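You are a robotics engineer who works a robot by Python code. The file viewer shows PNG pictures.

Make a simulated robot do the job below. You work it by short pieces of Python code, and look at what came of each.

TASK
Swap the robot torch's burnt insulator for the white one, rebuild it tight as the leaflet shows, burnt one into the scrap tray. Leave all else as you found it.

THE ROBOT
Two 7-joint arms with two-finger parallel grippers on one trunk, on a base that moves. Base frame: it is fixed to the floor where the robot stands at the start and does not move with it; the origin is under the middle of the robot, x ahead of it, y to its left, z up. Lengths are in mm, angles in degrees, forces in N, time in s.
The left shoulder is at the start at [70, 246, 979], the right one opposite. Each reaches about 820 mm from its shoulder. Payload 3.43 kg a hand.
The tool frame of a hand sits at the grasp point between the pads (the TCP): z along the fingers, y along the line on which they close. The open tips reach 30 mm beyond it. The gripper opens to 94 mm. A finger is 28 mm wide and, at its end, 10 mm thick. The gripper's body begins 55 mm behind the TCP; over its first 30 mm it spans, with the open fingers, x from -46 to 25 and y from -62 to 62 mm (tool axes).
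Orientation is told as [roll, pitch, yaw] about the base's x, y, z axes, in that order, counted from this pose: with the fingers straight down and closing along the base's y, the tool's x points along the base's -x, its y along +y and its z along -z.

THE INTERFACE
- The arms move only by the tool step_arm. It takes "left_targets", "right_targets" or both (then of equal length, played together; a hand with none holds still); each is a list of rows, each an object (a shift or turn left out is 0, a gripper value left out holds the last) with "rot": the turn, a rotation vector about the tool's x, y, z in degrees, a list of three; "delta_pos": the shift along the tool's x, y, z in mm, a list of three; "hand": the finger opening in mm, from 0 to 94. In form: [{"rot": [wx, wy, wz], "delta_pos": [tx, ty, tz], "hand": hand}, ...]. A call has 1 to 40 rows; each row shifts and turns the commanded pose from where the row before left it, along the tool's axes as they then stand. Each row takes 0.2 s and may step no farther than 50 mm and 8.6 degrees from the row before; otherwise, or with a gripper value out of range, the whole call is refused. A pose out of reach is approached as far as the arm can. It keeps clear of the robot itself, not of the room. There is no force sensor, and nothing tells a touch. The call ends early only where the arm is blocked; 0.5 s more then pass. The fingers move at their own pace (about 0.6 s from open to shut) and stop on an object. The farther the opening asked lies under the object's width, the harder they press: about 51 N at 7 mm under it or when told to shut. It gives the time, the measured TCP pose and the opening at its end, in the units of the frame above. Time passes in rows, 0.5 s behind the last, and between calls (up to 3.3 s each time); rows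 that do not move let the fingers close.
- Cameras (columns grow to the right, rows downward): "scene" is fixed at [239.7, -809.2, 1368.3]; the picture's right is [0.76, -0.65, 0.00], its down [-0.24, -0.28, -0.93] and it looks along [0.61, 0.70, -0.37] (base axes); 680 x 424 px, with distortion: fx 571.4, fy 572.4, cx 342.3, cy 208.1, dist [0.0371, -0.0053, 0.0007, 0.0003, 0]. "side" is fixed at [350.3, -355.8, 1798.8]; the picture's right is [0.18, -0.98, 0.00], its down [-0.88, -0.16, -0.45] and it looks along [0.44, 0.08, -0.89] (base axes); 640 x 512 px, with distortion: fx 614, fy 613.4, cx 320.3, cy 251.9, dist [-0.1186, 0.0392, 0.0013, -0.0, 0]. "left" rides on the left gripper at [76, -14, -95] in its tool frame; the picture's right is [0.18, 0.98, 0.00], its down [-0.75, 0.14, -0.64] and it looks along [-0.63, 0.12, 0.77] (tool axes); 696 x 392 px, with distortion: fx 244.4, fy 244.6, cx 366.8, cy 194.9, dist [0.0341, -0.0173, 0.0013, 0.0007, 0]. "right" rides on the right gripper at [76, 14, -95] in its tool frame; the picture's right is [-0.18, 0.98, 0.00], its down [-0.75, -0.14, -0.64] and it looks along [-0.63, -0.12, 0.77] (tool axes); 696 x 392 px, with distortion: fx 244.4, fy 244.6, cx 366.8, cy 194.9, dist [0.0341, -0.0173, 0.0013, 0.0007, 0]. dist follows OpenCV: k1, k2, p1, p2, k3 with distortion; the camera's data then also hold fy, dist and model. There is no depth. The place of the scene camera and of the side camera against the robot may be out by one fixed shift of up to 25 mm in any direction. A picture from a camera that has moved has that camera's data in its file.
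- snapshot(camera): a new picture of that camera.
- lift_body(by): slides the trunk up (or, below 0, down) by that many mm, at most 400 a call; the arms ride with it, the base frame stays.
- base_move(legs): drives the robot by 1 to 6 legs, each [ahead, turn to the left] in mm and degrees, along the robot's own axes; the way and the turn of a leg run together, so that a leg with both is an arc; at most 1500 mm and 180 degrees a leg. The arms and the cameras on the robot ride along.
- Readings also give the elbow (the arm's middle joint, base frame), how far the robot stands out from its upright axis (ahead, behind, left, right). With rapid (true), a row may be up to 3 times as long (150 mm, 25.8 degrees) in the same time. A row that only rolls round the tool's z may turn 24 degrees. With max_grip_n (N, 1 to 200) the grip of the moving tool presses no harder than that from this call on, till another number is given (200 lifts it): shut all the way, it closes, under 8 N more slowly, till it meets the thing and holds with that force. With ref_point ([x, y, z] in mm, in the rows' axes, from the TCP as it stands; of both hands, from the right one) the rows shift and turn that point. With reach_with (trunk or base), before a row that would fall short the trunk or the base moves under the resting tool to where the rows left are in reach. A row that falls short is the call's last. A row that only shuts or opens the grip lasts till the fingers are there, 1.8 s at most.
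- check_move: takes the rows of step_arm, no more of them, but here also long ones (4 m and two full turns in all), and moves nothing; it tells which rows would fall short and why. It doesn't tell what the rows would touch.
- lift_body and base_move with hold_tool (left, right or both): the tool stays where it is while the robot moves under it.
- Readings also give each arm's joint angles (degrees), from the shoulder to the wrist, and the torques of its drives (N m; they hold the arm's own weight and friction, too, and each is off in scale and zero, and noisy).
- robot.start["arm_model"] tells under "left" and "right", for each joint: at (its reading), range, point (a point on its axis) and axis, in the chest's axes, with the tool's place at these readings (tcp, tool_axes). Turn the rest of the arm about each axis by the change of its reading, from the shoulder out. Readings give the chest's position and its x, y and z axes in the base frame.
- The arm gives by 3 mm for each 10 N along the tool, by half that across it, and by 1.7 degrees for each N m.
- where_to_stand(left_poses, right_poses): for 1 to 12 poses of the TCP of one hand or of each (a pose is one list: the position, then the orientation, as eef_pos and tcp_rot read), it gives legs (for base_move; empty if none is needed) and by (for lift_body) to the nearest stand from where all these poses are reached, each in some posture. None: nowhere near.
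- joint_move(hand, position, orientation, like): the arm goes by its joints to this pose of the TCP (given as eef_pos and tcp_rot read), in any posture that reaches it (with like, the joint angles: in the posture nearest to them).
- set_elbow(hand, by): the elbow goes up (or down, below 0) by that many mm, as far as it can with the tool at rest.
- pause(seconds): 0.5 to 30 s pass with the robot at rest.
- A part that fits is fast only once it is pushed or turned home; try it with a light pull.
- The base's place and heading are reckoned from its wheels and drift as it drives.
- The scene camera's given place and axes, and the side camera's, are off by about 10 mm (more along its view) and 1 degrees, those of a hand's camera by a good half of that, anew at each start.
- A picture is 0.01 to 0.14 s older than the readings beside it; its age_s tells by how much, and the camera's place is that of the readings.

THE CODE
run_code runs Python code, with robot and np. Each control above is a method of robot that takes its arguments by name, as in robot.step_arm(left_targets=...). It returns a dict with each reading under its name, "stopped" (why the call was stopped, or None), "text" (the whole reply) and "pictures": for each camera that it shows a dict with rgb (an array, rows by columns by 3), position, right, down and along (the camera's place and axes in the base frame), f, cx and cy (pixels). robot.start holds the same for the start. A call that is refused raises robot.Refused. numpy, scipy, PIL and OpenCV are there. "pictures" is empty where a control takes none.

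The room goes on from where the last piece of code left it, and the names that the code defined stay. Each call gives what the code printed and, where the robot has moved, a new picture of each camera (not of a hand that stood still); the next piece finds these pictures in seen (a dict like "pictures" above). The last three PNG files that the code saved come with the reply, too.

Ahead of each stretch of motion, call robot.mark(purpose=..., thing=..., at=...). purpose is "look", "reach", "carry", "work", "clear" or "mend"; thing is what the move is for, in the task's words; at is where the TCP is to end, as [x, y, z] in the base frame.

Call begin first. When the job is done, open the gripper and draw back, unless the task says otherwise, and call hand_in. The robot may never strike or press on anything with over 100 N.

Request:
begin()

```text
The code runs in /workdir/runs/start0.
time_s: 0.0
left_eef_pos: [482.1, 80.3, 1179.3]
left_tcp_rot: [-0.1, 0.1, 0.0]
left_grip_width: 93.9
left_joint angles: [156.4, -1.6, 34.5, 50.1, 41.3, -139.7, 82.3]
left_joint torques: [6.38, 3.07, 1.48, -8.46, 0.01, -0.22, -0.08]
left_elbow: [209.7, 220.0, 1233.7]
right_eef_pos: [343.4, -247.9, 1176.9]
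right_tcp_rot: [0.0, 0.0, 0.0]
right_grip_width: 93.8
right_joint angles: [169.6, 45.5, 56.9, 92.9, 33.5, -159.7, 114.5]
right_joint torques: [6.49, -4.41, 4.39, -4.56, 0.03, -0.13, -0.02]
right_elbow: [124.6, -433.3, 1192.9]
trunk travel left (down, up): [-559.0, 281.0]
robot x, y, heading: [3.8, 0.2, 0.1]
stands out: [532.0, 272.0, 310.0, 514.0]
chest position: [0.1, -0.1, 978.8]
chest axes: [[1.0, 0.0, -0.0001], [0.0, 1.0, 0.0001], [0.0001, -0.0001, 1.0]]
at 0 s; pictures: scene, right, left, side
```

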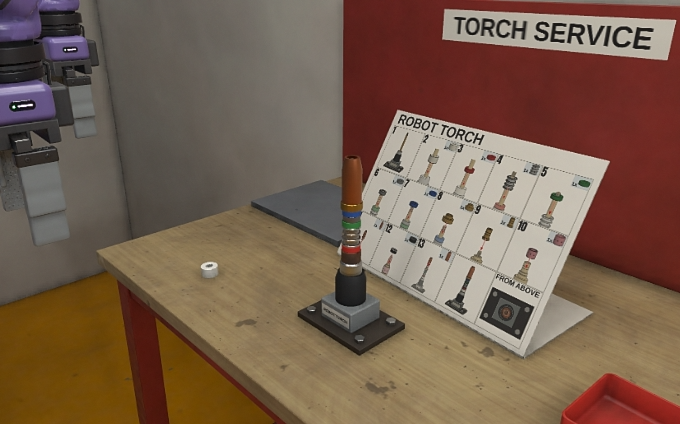

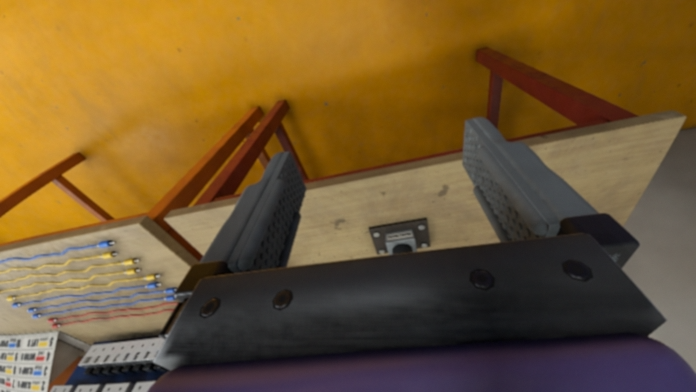

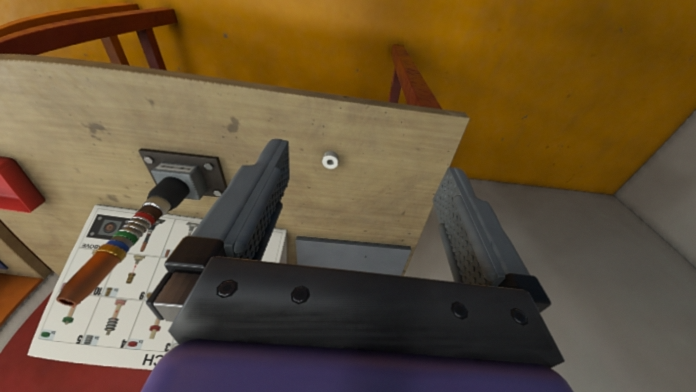

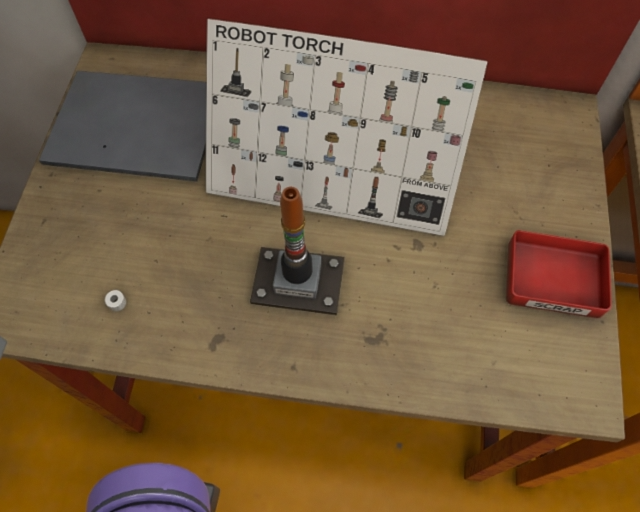

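```python
from PIL import Image
import cv2, json
print(robot.start.keys())
for k,v in robot.start['pictures'].items():
    print(k,{a:(b if a!='rgb' else b.shape) for a,b in v.items()})
print(robot.start['arm_model'])
P=robot.start['pictures']
def crop(img,box,s,name):
    im=Image.fromarray(img).crop(box); im=im.resize((int(im.width*s),int(im.height*s)),Image.LANCZOS); im.save(name)
crop(P['side']['rgb'],(195,10,495,245),5,'a.png')
crop(P['scene']['rgb'],(340,100,620,370),5,'b.png')
crop(P['scene']['rgb'],(290,140,420,360),6,'c.png')
```

```text
dict_keys(['stopped', 'text', 'time_s', 'left_eef_pos', 'left_tcp_rot', 'left_grip_width', 'left_joint angles', 'left_joint torques', 'left_elbow', 'right_eef_pos', 'right_tcp_rot', 'right_grip_width', 'right_joint angles', 'right_joint torques', 'right_elbow', 'trunk travel left (down, up)', 'robot x, y, heading', 'stands out', 'chest position', 'chest axes', 'pictures', 'arm_model'])
scene {'position': array([ 239.7, -809.2, 1368.3]), 'right': array([ 0.757 , -0.6535,  0.    ]), 'down': array([-0.2427, -0.2811, -0.9285]), 'along': array([ 0.6067,  0.7028, -0.3714]), 'f': 571.4, 'cx': 342.3, 'cy': 208.1, 'fy': 572.4, 'dist': array([ 0.0371, -0.0053,  0.0007,  0.0003,  0.    ]), 'model': 'radial', 'age_s': 0.108, 'rgb': (424, 680, 3)}
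right {'position': array([ 266.5, -233.7, 1269.3]), 'right': array([0.1822, 0.9833, 0.002 ]), 'down': array([ 0.7534, -0.1409,  0.6423]), 'along': array([ 0.6318, -0.1155, -0.7665]), 'f': 244.4, 'cx': 366.8, 'cy': 194.9, 'fy': 244.6, 'dist': array([ 0.0341, -0.0173,  0.0013,  0.0007,  0.    ]), 'model': 'radial', 'age_s': 0.089, 'rgb': (392, 696, 3)}
left {'position': array([ 404.9,   64.2, 1273.6]), 'right': array([-0.186 ,  0.9826,  0.0012]), 'down': array([0.7534, 0.1418, 0.6421]), 'along': array([ 0.6307,  0.1204, -0.7666]), 'f': 244.4, 'cx': 366.8, 'cy': 194.9, 'fy': 244.6, 'dist': array([ 0.0341, -0.0173,  0.0013,  0.0007,  0.    ]), 'model': 'radial', 'age_s': 0.115, 'rgb': (392, 696, 3)}
side {'position': array([ 350.3, -355.8, 1798.8]), 'right': array([ 0.1799, -0.9837,  0.    ]), 'down': array([-0.8791, -0.1608, -0.4487]), 'along': array([ 0.4414,  0.0807, -0.8937]), 'f': 614.0, 'cx': 320.3, 'cy': 251.9, 'fy': 613.4, 'dist': array([-0.1186,  0.0392,  0.0013, -0.    ,  0.    ]), 'model': 'radial', 'age_s': 0.101, 'rgb': (512, 640, 3)}
{'left': {'at': [156.39, -1.63, 34.48, 50.13, 41.25, -139.75, 82.33], 'range': [[-66.0, 170.0], [-23.0, 147.0], [-147.0, 147.0], [2.0, 144.0], [-164.0, 164.0], [-164.0, 164.0], [-172.0, 172.0]], 'point': [[69.9, 177.2, 0.1], [69.9, 246.4, 0.1], [104.7, 243.9, 79.6], [208.0, 221.4, 255.0], [291.8, 183.1, 317.0], [480.9, 80.2, 390.3], [481.0, 80.2, 335.3]], 'axis': [[0.0, -1.0, 0.0001], [-0.9163, 0.0, 0.4004], [-0.4002, 0.0283, -0.916], [0.5281, 0.824, -0.2053], [-0.8314, 0.4525, -0.3226], [-0.8584, -0.1154, 0.4999], [-0.0004, 0.0004, 1.0]], 'slides': [False, False, False, False, False, False, False], 'tcp': [481.0, 80.1, 200.3], 'tool_axes': [[-1.0, -0.0001, -0.0004], [-0.0001, 1.0, -0.0004], [0.0004, -0.0004, -1.0]]}, 'right': {'at':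 [169.6, 45.48, 56.88, 92.85, 33.46, -159.69, 114.52], 'range': [[-66.0, 170.0], [-23.0, 147.0], [-147.0, 147.0], [2.0, 144.0], [-164.0, 164.0], [-164.0, 164.0], [-172.0, 172.0]], 'point': [[69.9, -177.0, 0.1], [69.9, -246.2, 0.1], [80.9, -308.1, 60.0], [125.7, -435.2, 214.3], [198.6, -388.9, 284.0], [343.8, -247.4, 387.3], [343.8, -247.4, 332.3]], 'axis': [[0.0, -1.0, 0.0001], [0.9836, 0.0, -0.1804], [0.1265, -0.7129, 0.6897], [-0.7535, 0.3831, 0.5342], [0.638, 0.622, 0.4539], [0.7879, 0.3603, -0.4994], [0.0007, 0.0005, -1.0]], 'slides': [False, False, False, False, False, False, False], 'tcp': [343.9, -247.3, 197.3], 'tool_axes': [[-1.0, -0.0008, -0.0007], [-0.0008, 1.0, 0.0005], [0.0007, 0.0005, -1.0]]}}
at 0 s; pictures: a.png, b.png, c.png
```

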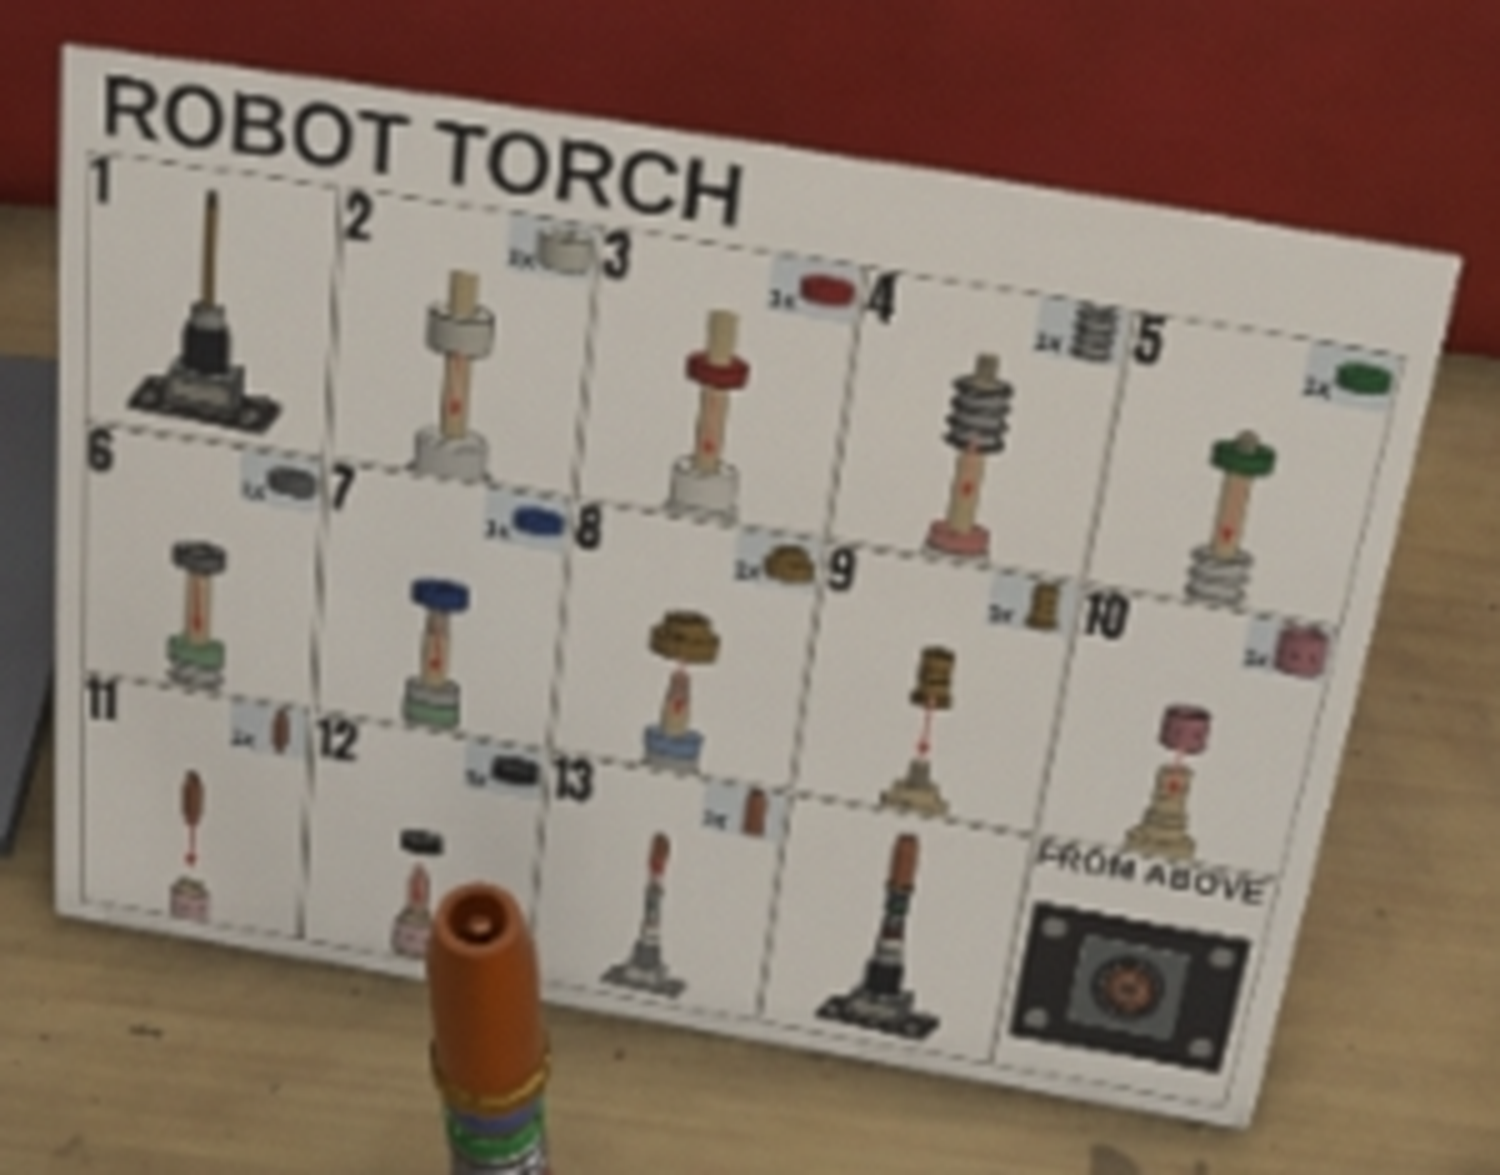

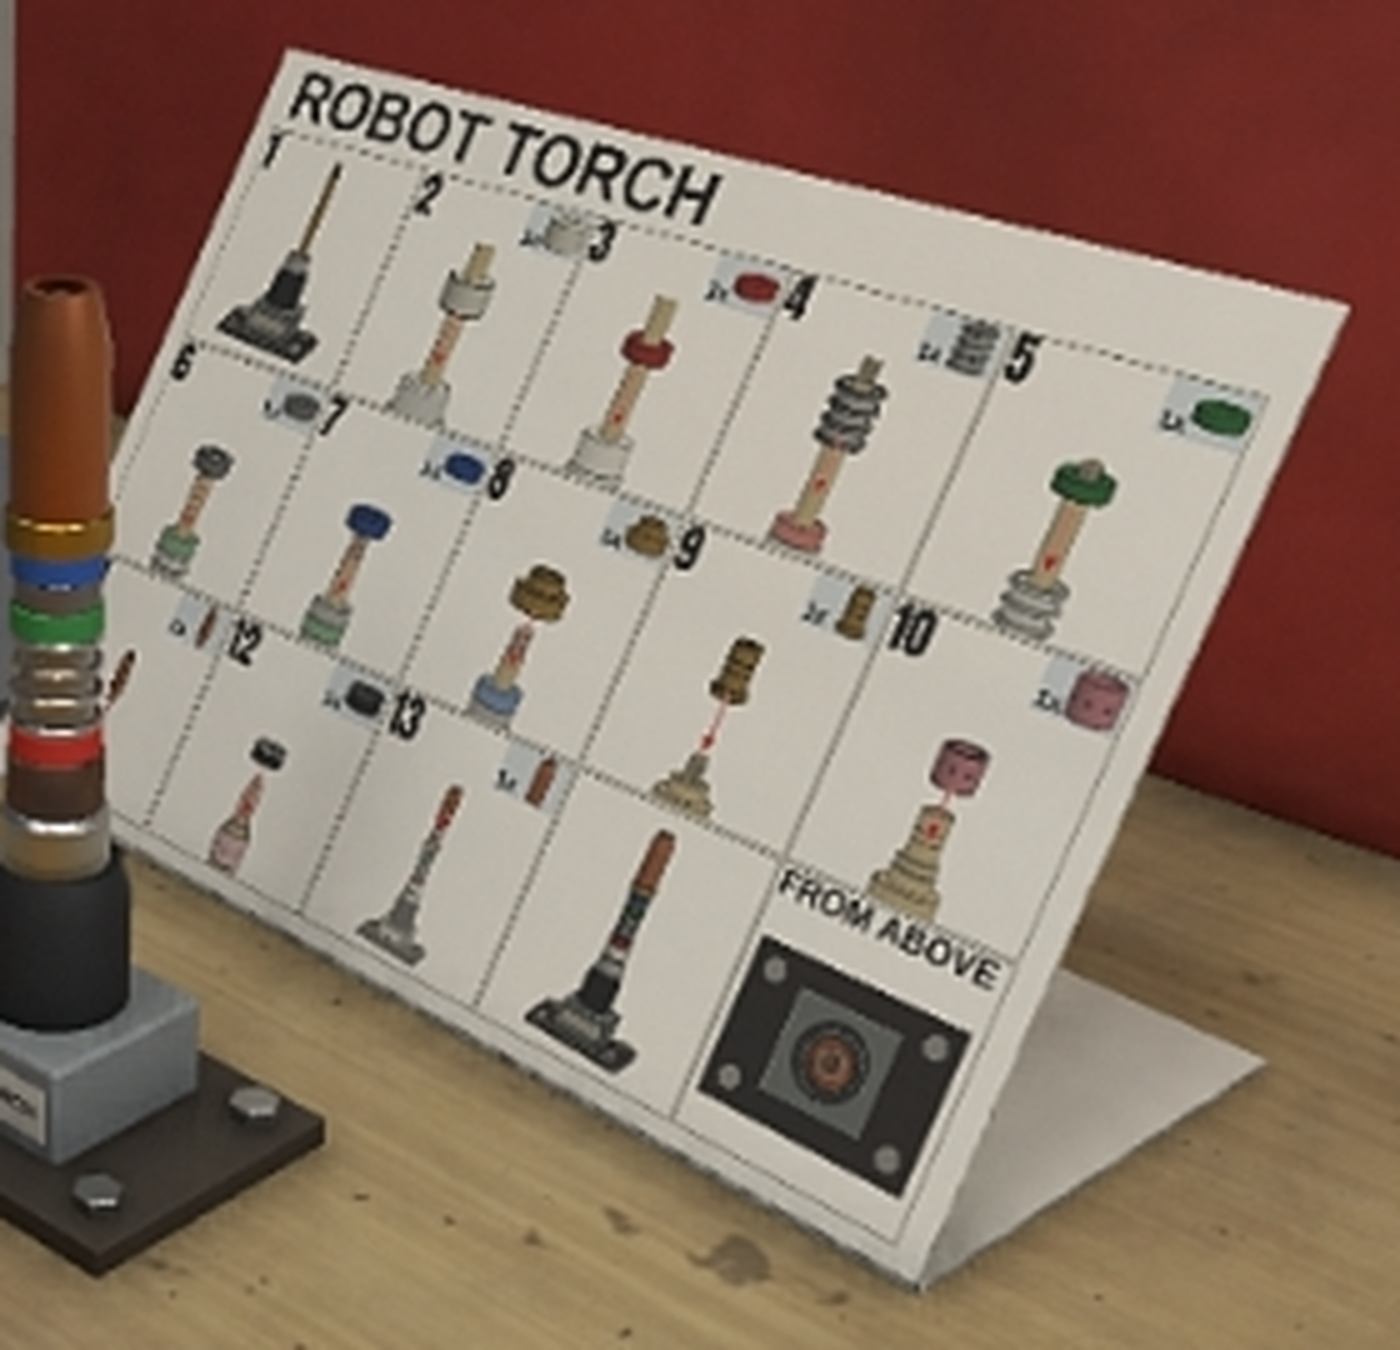

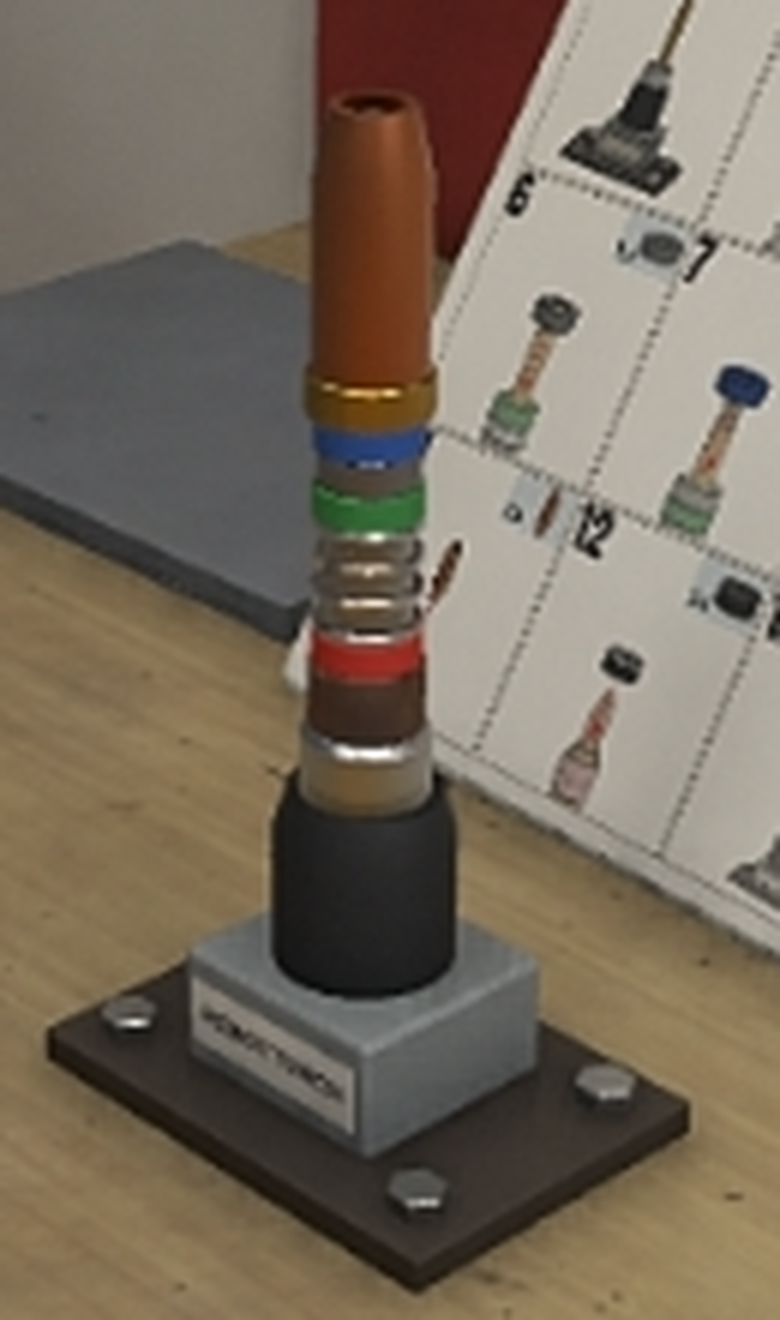

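```python
import time
from scipy.spatial.transform import Rotation as Rot
from scipy.optimize import least_squares
def K(c): return np.array([[c['f'],0,c['cx']],[0,c['fy'],c['cy']],[0,0,1.]])
def Rc(c):
    R=np.array([c['right'],c['down'],c['along']]); u,s,vt=np.linalg.svd(R); return u@vt
def proj(c,X):
    X=np.atleast_2d(np.array(X,float)); Y=(X-c['position'])@Rc(c).T
    p,_=cv2.projectPoints(Y,np.zeros(3),np.zeros(3),K(c),np.array(c['dist'],float)); return p[:,0,:]
def ray(c,uv):
    p=cv2.undistortPointsIter(np.array(uv,float).reshape(-1,1,2),K(c),np.array(c['dist'],float),None,None,(3,50,1e-9))[:,0,:]
    d=np.c_[p,np.ones(len(p))]@Rc(c); d/=np.linalg.norm(d,axis=1)[:,None]; return d[0] if len(d)==1 else d
def tri(obs):
    A=np.zeros((3,3));b=np.zeros(3)
    for c,uv in obs:
        d=ray(c,uv);M=np.eye(3)-np.outer(d,d);A+=M;b+=M@c['position']
    X=np.linalg.solve(A,b)
    return X,[np.round(proj(c,X)[0]-uv,1) for c,uv in obs]
def onz(c,uv,z):
    d=ray(c,uv); return c['position']+d*(z-c['position'][2])/d[2]
def avg(cam,n=6):
    L=[robot.snapshot(camera=cam)['pictures'][cam] for i in range(n)]
    c=dict(L[-1]); c['rgb']=np.mean([l['rgb'].astype(float) for l in L],0).round().astype(np.uint8); return c
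t=time.time()
A0={k:avg(k,6) for k in ['scene','side','left','right']}
print(time.time()-t)
from PIL import ImageDraw
def zoom(c,box,s,name,pts=None,grid=10,gamma=1.0):
    img=c['rgb'] if isinstance(c,dict) else c
    if gamma!=1: img=(255*(img/255.)**gamma).astype(np.uint8)
    box=[int(round(b)) for b in box]
    im=Image.fromarray(img).crop(box); im=im.resize((int(im.width*s),int(im.height*s)),Image.BICUBIC)
    d=ImageDraw.Draw(im)
    if grid:
        for x in range((box[0]//grid+1)*grid,box[2],grid):
            X=(x-box[0]+.5)*s; d.line([X,0,X,8],fill=(255,255,0)); d.text((X+2,8),str(x),fill=(255,255,0))
        for y in range((box[1]//grid+1)*grid,box[3],grid):
            Y=(y-box[1]+.5)*s; d.line([0,Y,8,Y],fill=(255,255,0)); d.text((10,Y-5),str(y),fill=(255,255,0))
    if pts is not None:
        for p in np.array(pts).reshape(-1,2):
            X=(p[0]-box[0]+.5)*s;Y=(p[1]-box[1]+.5)*s; d.ellipse([X-1.5,Y-1.5,X+1.5,Y+1.5],fill=(0,255,255))
    if name: im.save(name)
    return im
zoom(A0['side'],(235,175,365,325),8,'a.png')
zoom(A0['left'],(40,130,360,320),5,'b.png')
zoom(A0['scene'],(285,145,415,365),7,'c.png')
```

```text
21.99957513809204
at 0 s; pictures: a.png, b.png, c.png
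```

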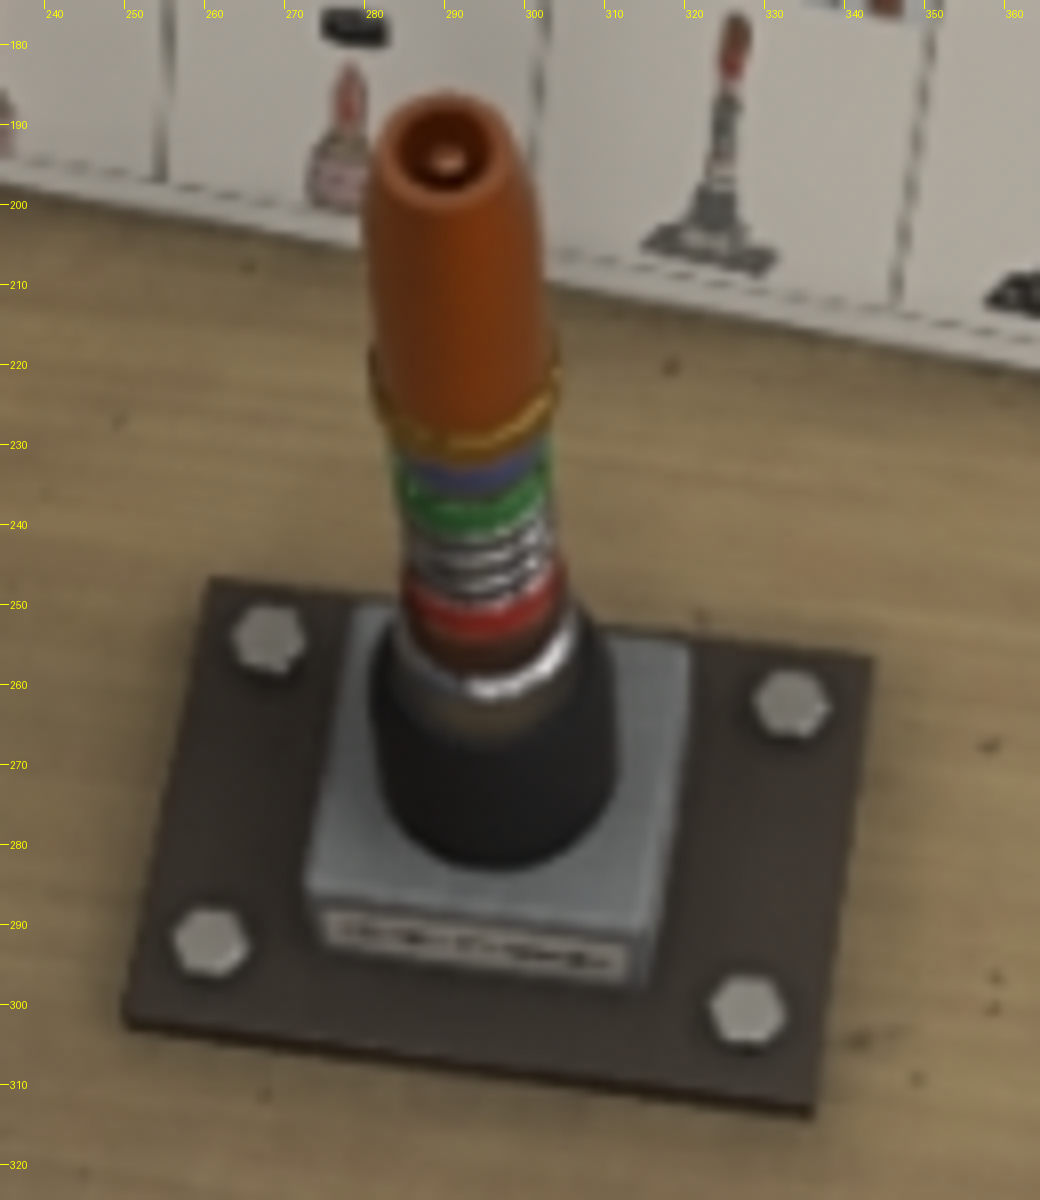

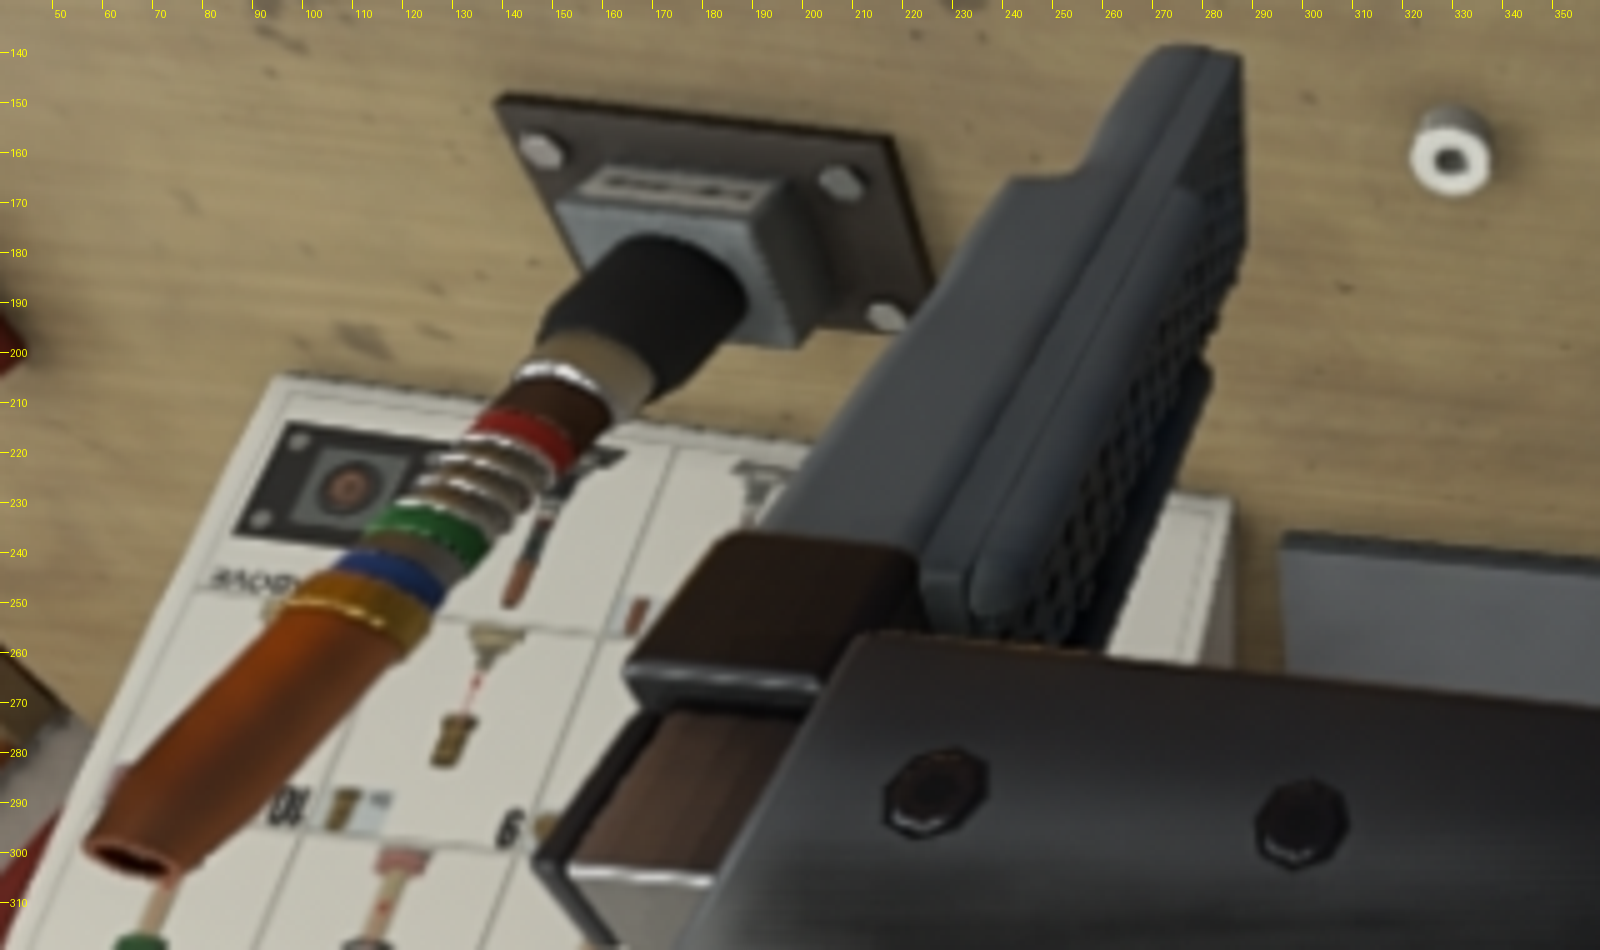

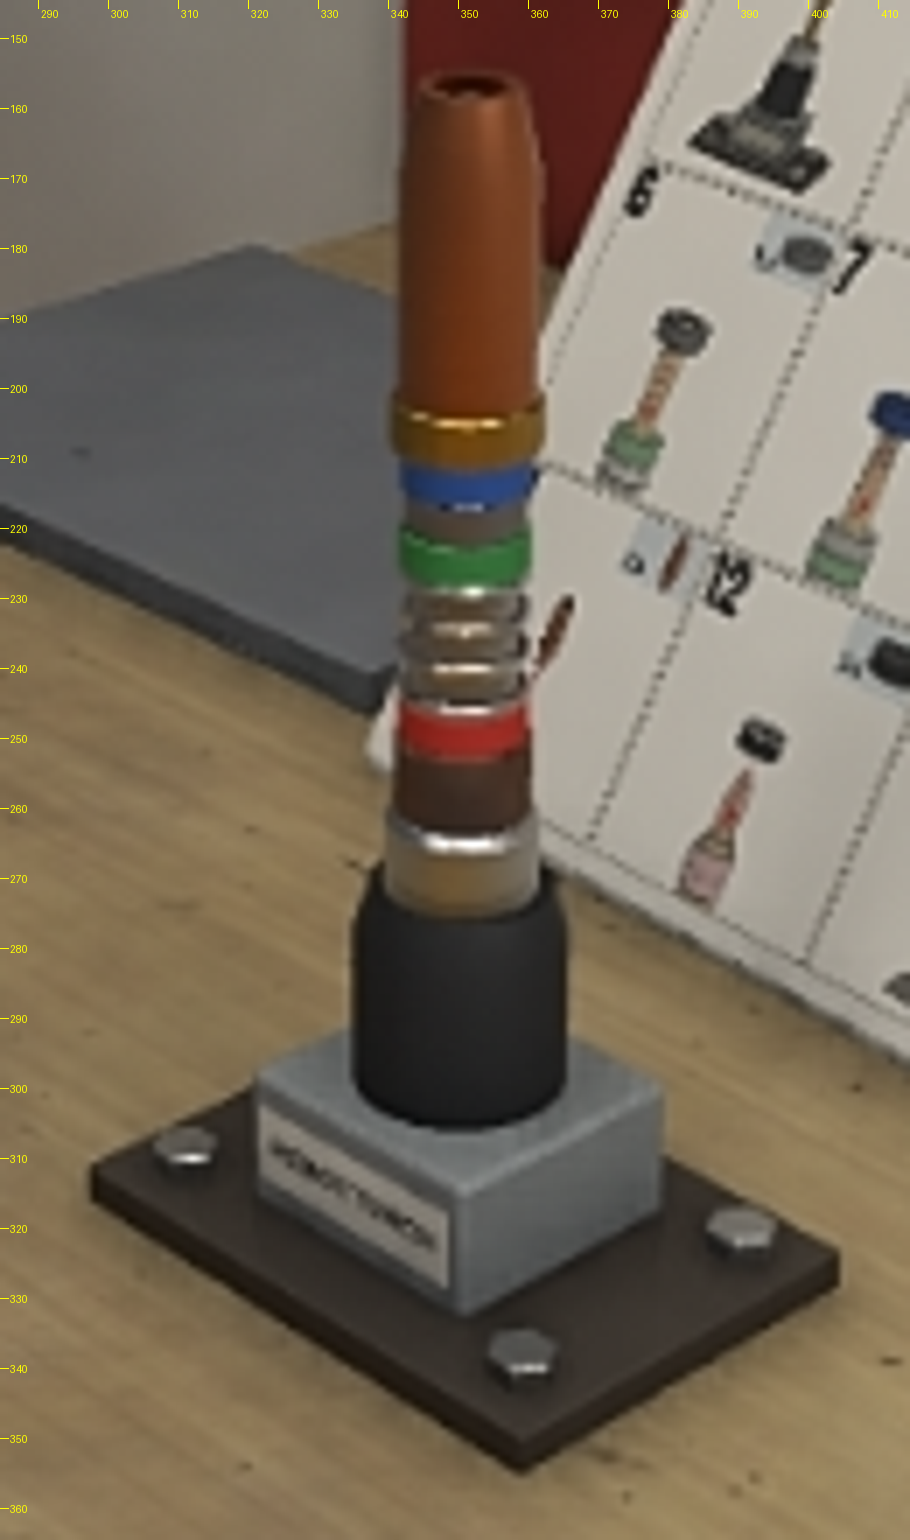

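```python
sc,sd,lf,rt=A0['scene'],A0['side'],A0['left'],A0['right']
zoom(rt,(350,200,450,270),10,'a.png')
im1=zoom(sc,(190,250,230,290),12,None); im2=zoom(sd,(95,280,135,320),12,None); im3=zoom(lf,(310,140,350,180),12,None)
def hcat(ims,name):
    W=sum(i.width for i in ims);H=max(i.height for i in ims);o=Image.new('RGB',(W,H));x=0
    for i in ims:o.paste(i,(x,0));x+=i.width
    if name:o.save(name)
    return o
hcat([im1,im2,im3],'b.png')
pts={'top':[(sc,(351.5,156.7)),(sd,(290,192.5)),(lf,(65.5,301))],
'boltNL':[(sc,(311,308)),(sd,(260.8,292.2)),(lf,(207.7,166.2))],
'boltNR':[(sc,(359,337.3)),(sd,(328,300.6)),(lf,(147.7,159.8))],
'boltFR':[(sc,(390.3,319.2)),(sd,(333.4,262.4))],
'boltFL':[(sd,(268,254.2)),(lf,(216.5,193))],
'white':[(sc,(209.5,265.5)),(sd,(114.5,298)),(lf,(329.6,161.7))]}
for k,o in pts.items():
    print(k,tri(o)); 
    if len(o)==3: print('   ',tri(o[:2]),'\n   ',tri([o[0],o[2]]),'\n   ',tri(o[1:]))
```

```text
top (array([ 753.33796898, -238.10455435, 1133.40034107]), [array([2. , 3.4]), array([-3.6,  0.9]), array([-4.5,  4.1])])
    (array([ 748.47633653, -242.61730446, 1141.2443359 ]), [array([ 1.6, -0.7]), array([-1.2,  1.4])]) 
    (array([ 751.50169883, -234.17443447, 1133.52201213]), [array([-0.9,  2.9]), array([-2. ,  3.9])]) 
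    (array([ 759.22642967, -241.58692077, 1126.21599313]), [array([0.2, 0.5]), array([0.3, 0.5])])
boltNL (array([ 714.16561978, -186.03495165,  882.09686815]), [array([1., 2.]), array([-3.2, -0.7]), array([-2.2,  0.2])])
    (array([ 708.93171361, -192.5258409 ,  891.38283211]), [array([ 0.8, -0.3]), array([-0.5,  0.6])]) 
    (array([ 714.13610147, -182.2101873 ,  882.72394384]), [array([-0.5,  0.7]), array([-0.2,  0.7])]) 
    (array([ 719.46853317, -188.77849184,  871.58968599]), [array([-0.2, -0.9]), array([-0.3, -0.8])])
boltNR (array([ 720.65887598, -293.68116556,  879.90476415]), [array([2. , 2.5]), array([-4.3, -1.2]), array([-3.3, -0.2])])
    (array([ 712.99130818, -300.59276675,  892.18350822]), [array([ 1.4, -0.5]), array([-0.8,  1. ])]) 
    (array([ 720.98135043, -288.21806842,  880.33335685]), [array([-0.4,  0.5]), array([-0.1,  0.5])]) 
    (array([ 727.32631006, -299.17977743,  867.43569383]), [array([-0.3, -1.4]), array([-0.6, -1.2])])
boltFR (array([ 780.38860534, -297.3140412 ,  892.63605992]), [array([ 1.5, -0.6]), array([-1. ,  1.2])])
boltFL (array([ 788.70141494, -185.69269879,  871.20785742]), [array([-0.1, -0.2]), array([-0.1, -0.2])])
white (array([657.64010048,  41.09835835, 888.82935994]), [array([-0.3,  1. ]), array([-1.1, -0.2]), array([-0.8,  0.7])])
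    (array([656.56810336,  37.54325085, 892.55221418]), [array([-0.1,  0. ]), array([ 0.1, -0.1])]) 
    (array([657.56932914,  42.21773442, 889.10726091]), [array([-0.7,  0.7]), array([-0.2,  0.9])]) 
    (array([659.91263237,  42.03053059, 882.40637042]), [array([-0., -0.]), array([-0., -0.])])
at 0 s; pictures: a.png, b.png
```

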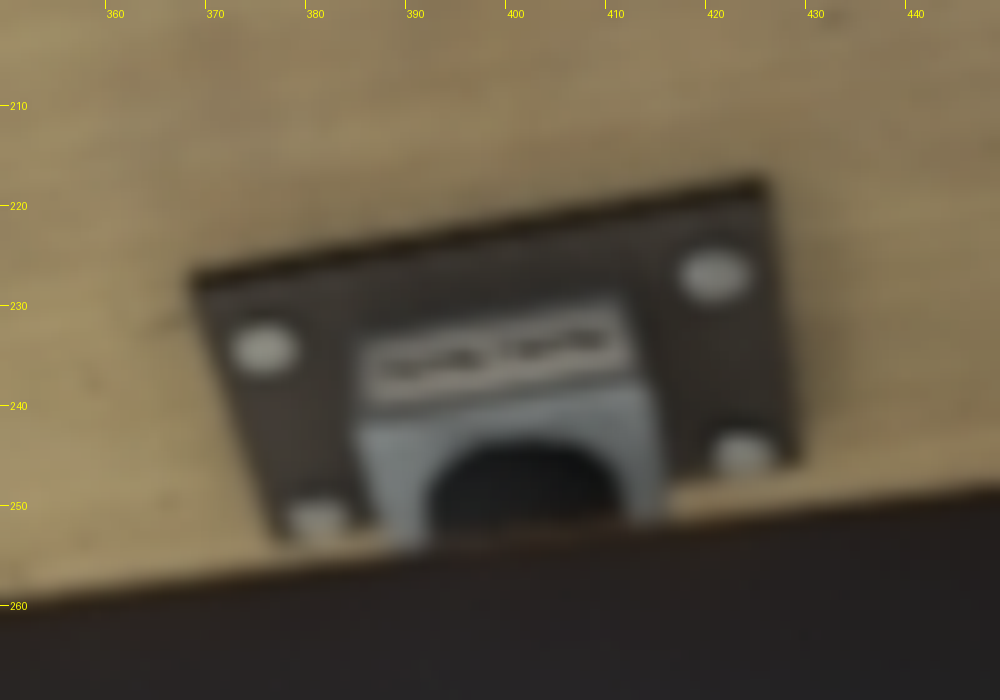

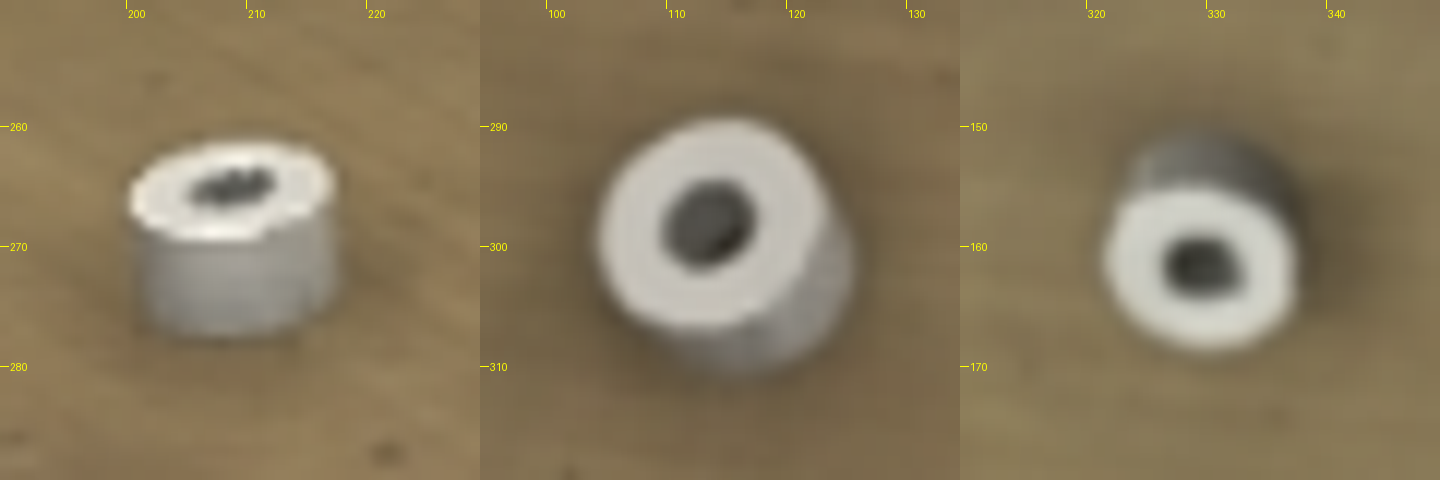

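```python
AM=robot.start['arm_model']
R0=np.diag([-1.,1,-1])
def rpy2R(rpy): return Rot.from_euler('xyz',rpy,degrees=True).as_matrix()@R0
def R2rpy(R): return Rot.from_matrix(R@R0.T).as_euler('xyz',degrees=True)
def fk(hand,q,full=False):
    m=AM[hand]; R=np.eye(3); t=np.zeros(3); pts=[]
    for i in range(7):
        a=np.array(m['axis'][i]);a/=np.linalg.norm(a);p=np.array(m['point'][i])
        pts.append(R@p+t)
        Ri=Rot.from_rotvec(a*np.radians(q[i]-m['at'][i])).as_matrix()
        t=R@(p-Ri@p)+t; R=R@Ri
    P=R@np.array(m['tcp'])+t; T=R@np.array(m['tool_axes']).T
    return (P,T,pts) if full else (P,T)
for h in ['left','right']:
    p=np.array(AM[h]['point']); print(h,np.linalg.norm(p[3]-p[1]),np.linalg.norm(p[5]-p[3]))
zoom(sd,(200,35,490,240),6,'a.png',grid=0)
zoom(rt,(150,100,680,340),3,'b.png',grid=20,gamma=0.7)
zt=868
for n,uv in dict(tabNL=(0,355),tabNR=(622,436),tabFL=(87,42),leafL=(206,193),leafR=(445,235),matNL=(42,164),matNR=(197,180),matFL=(77,73),trayNL=(507,304),trayNR=(606,317),trayFR=(608,258),trayFL=(513,245)).items():
    print(n,onz(sd,uv,zt).round())
print(tri([(sc,(398,110)),(sd,(208,19))]),tri([(sc,(609,161)),(sd,(487,61))]),tri([(sc,(524,357)),(sd,(445,235))]))
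print(robot.where_to_stand(right_poses=[[755,-238,1200,0,0,0],[755,-238,1020,0,0,0],[680,-400,900,0,0,0],[800,-640,950,0,0,0]]))
```

```text
left 290.9821644018753 335.73492520141536
right 291.06061224425406 335.80567297173525
tabNL [534. 204. 868.]
tabNR [ 584. -780.  868.]
tabFL [1213.  307.  868.]
leafL [890. -49. 868.]
leafR [ 881. -478.  868.]
matNL [898. 277. 868.]
matNR [914. -25. 868.]
matFL [1126.  295.  868.]
trayNL [ 771. -591.  868.]
trayNR [ 777. -757.  868.]
trayFR [ 888. -764.  868.]
trayFL [ 883. -597.  868.]
(array([1037.69696652,  -53.11082497, 1135.40696054]), [array([ 1.4, -0.7]), array([-1.3,  1.4])]) (array([1023.55634692, -475.13741261, 1136.05216813]), [array([ 4.6, -2.5]), array([-3.6,  2.9])]) (array([ 868.82431151, -473.13122775,  881.84315298]), [array([ 3.2, -1.3]), array([-2. ,  1.9])])
{'stopped': None, 'text': 'legs: [[0.0, -26.6], [335.4, 0.0], [0.0, 26.6]]\nby: 200.0', 'legs': [[0.0, -26.6], [335.4, 0.0], [0.0, 26.6]], 'by': 200.0, 'pictures': {}}
at 0 s; pictures: scene, side, a.png, b.png
```

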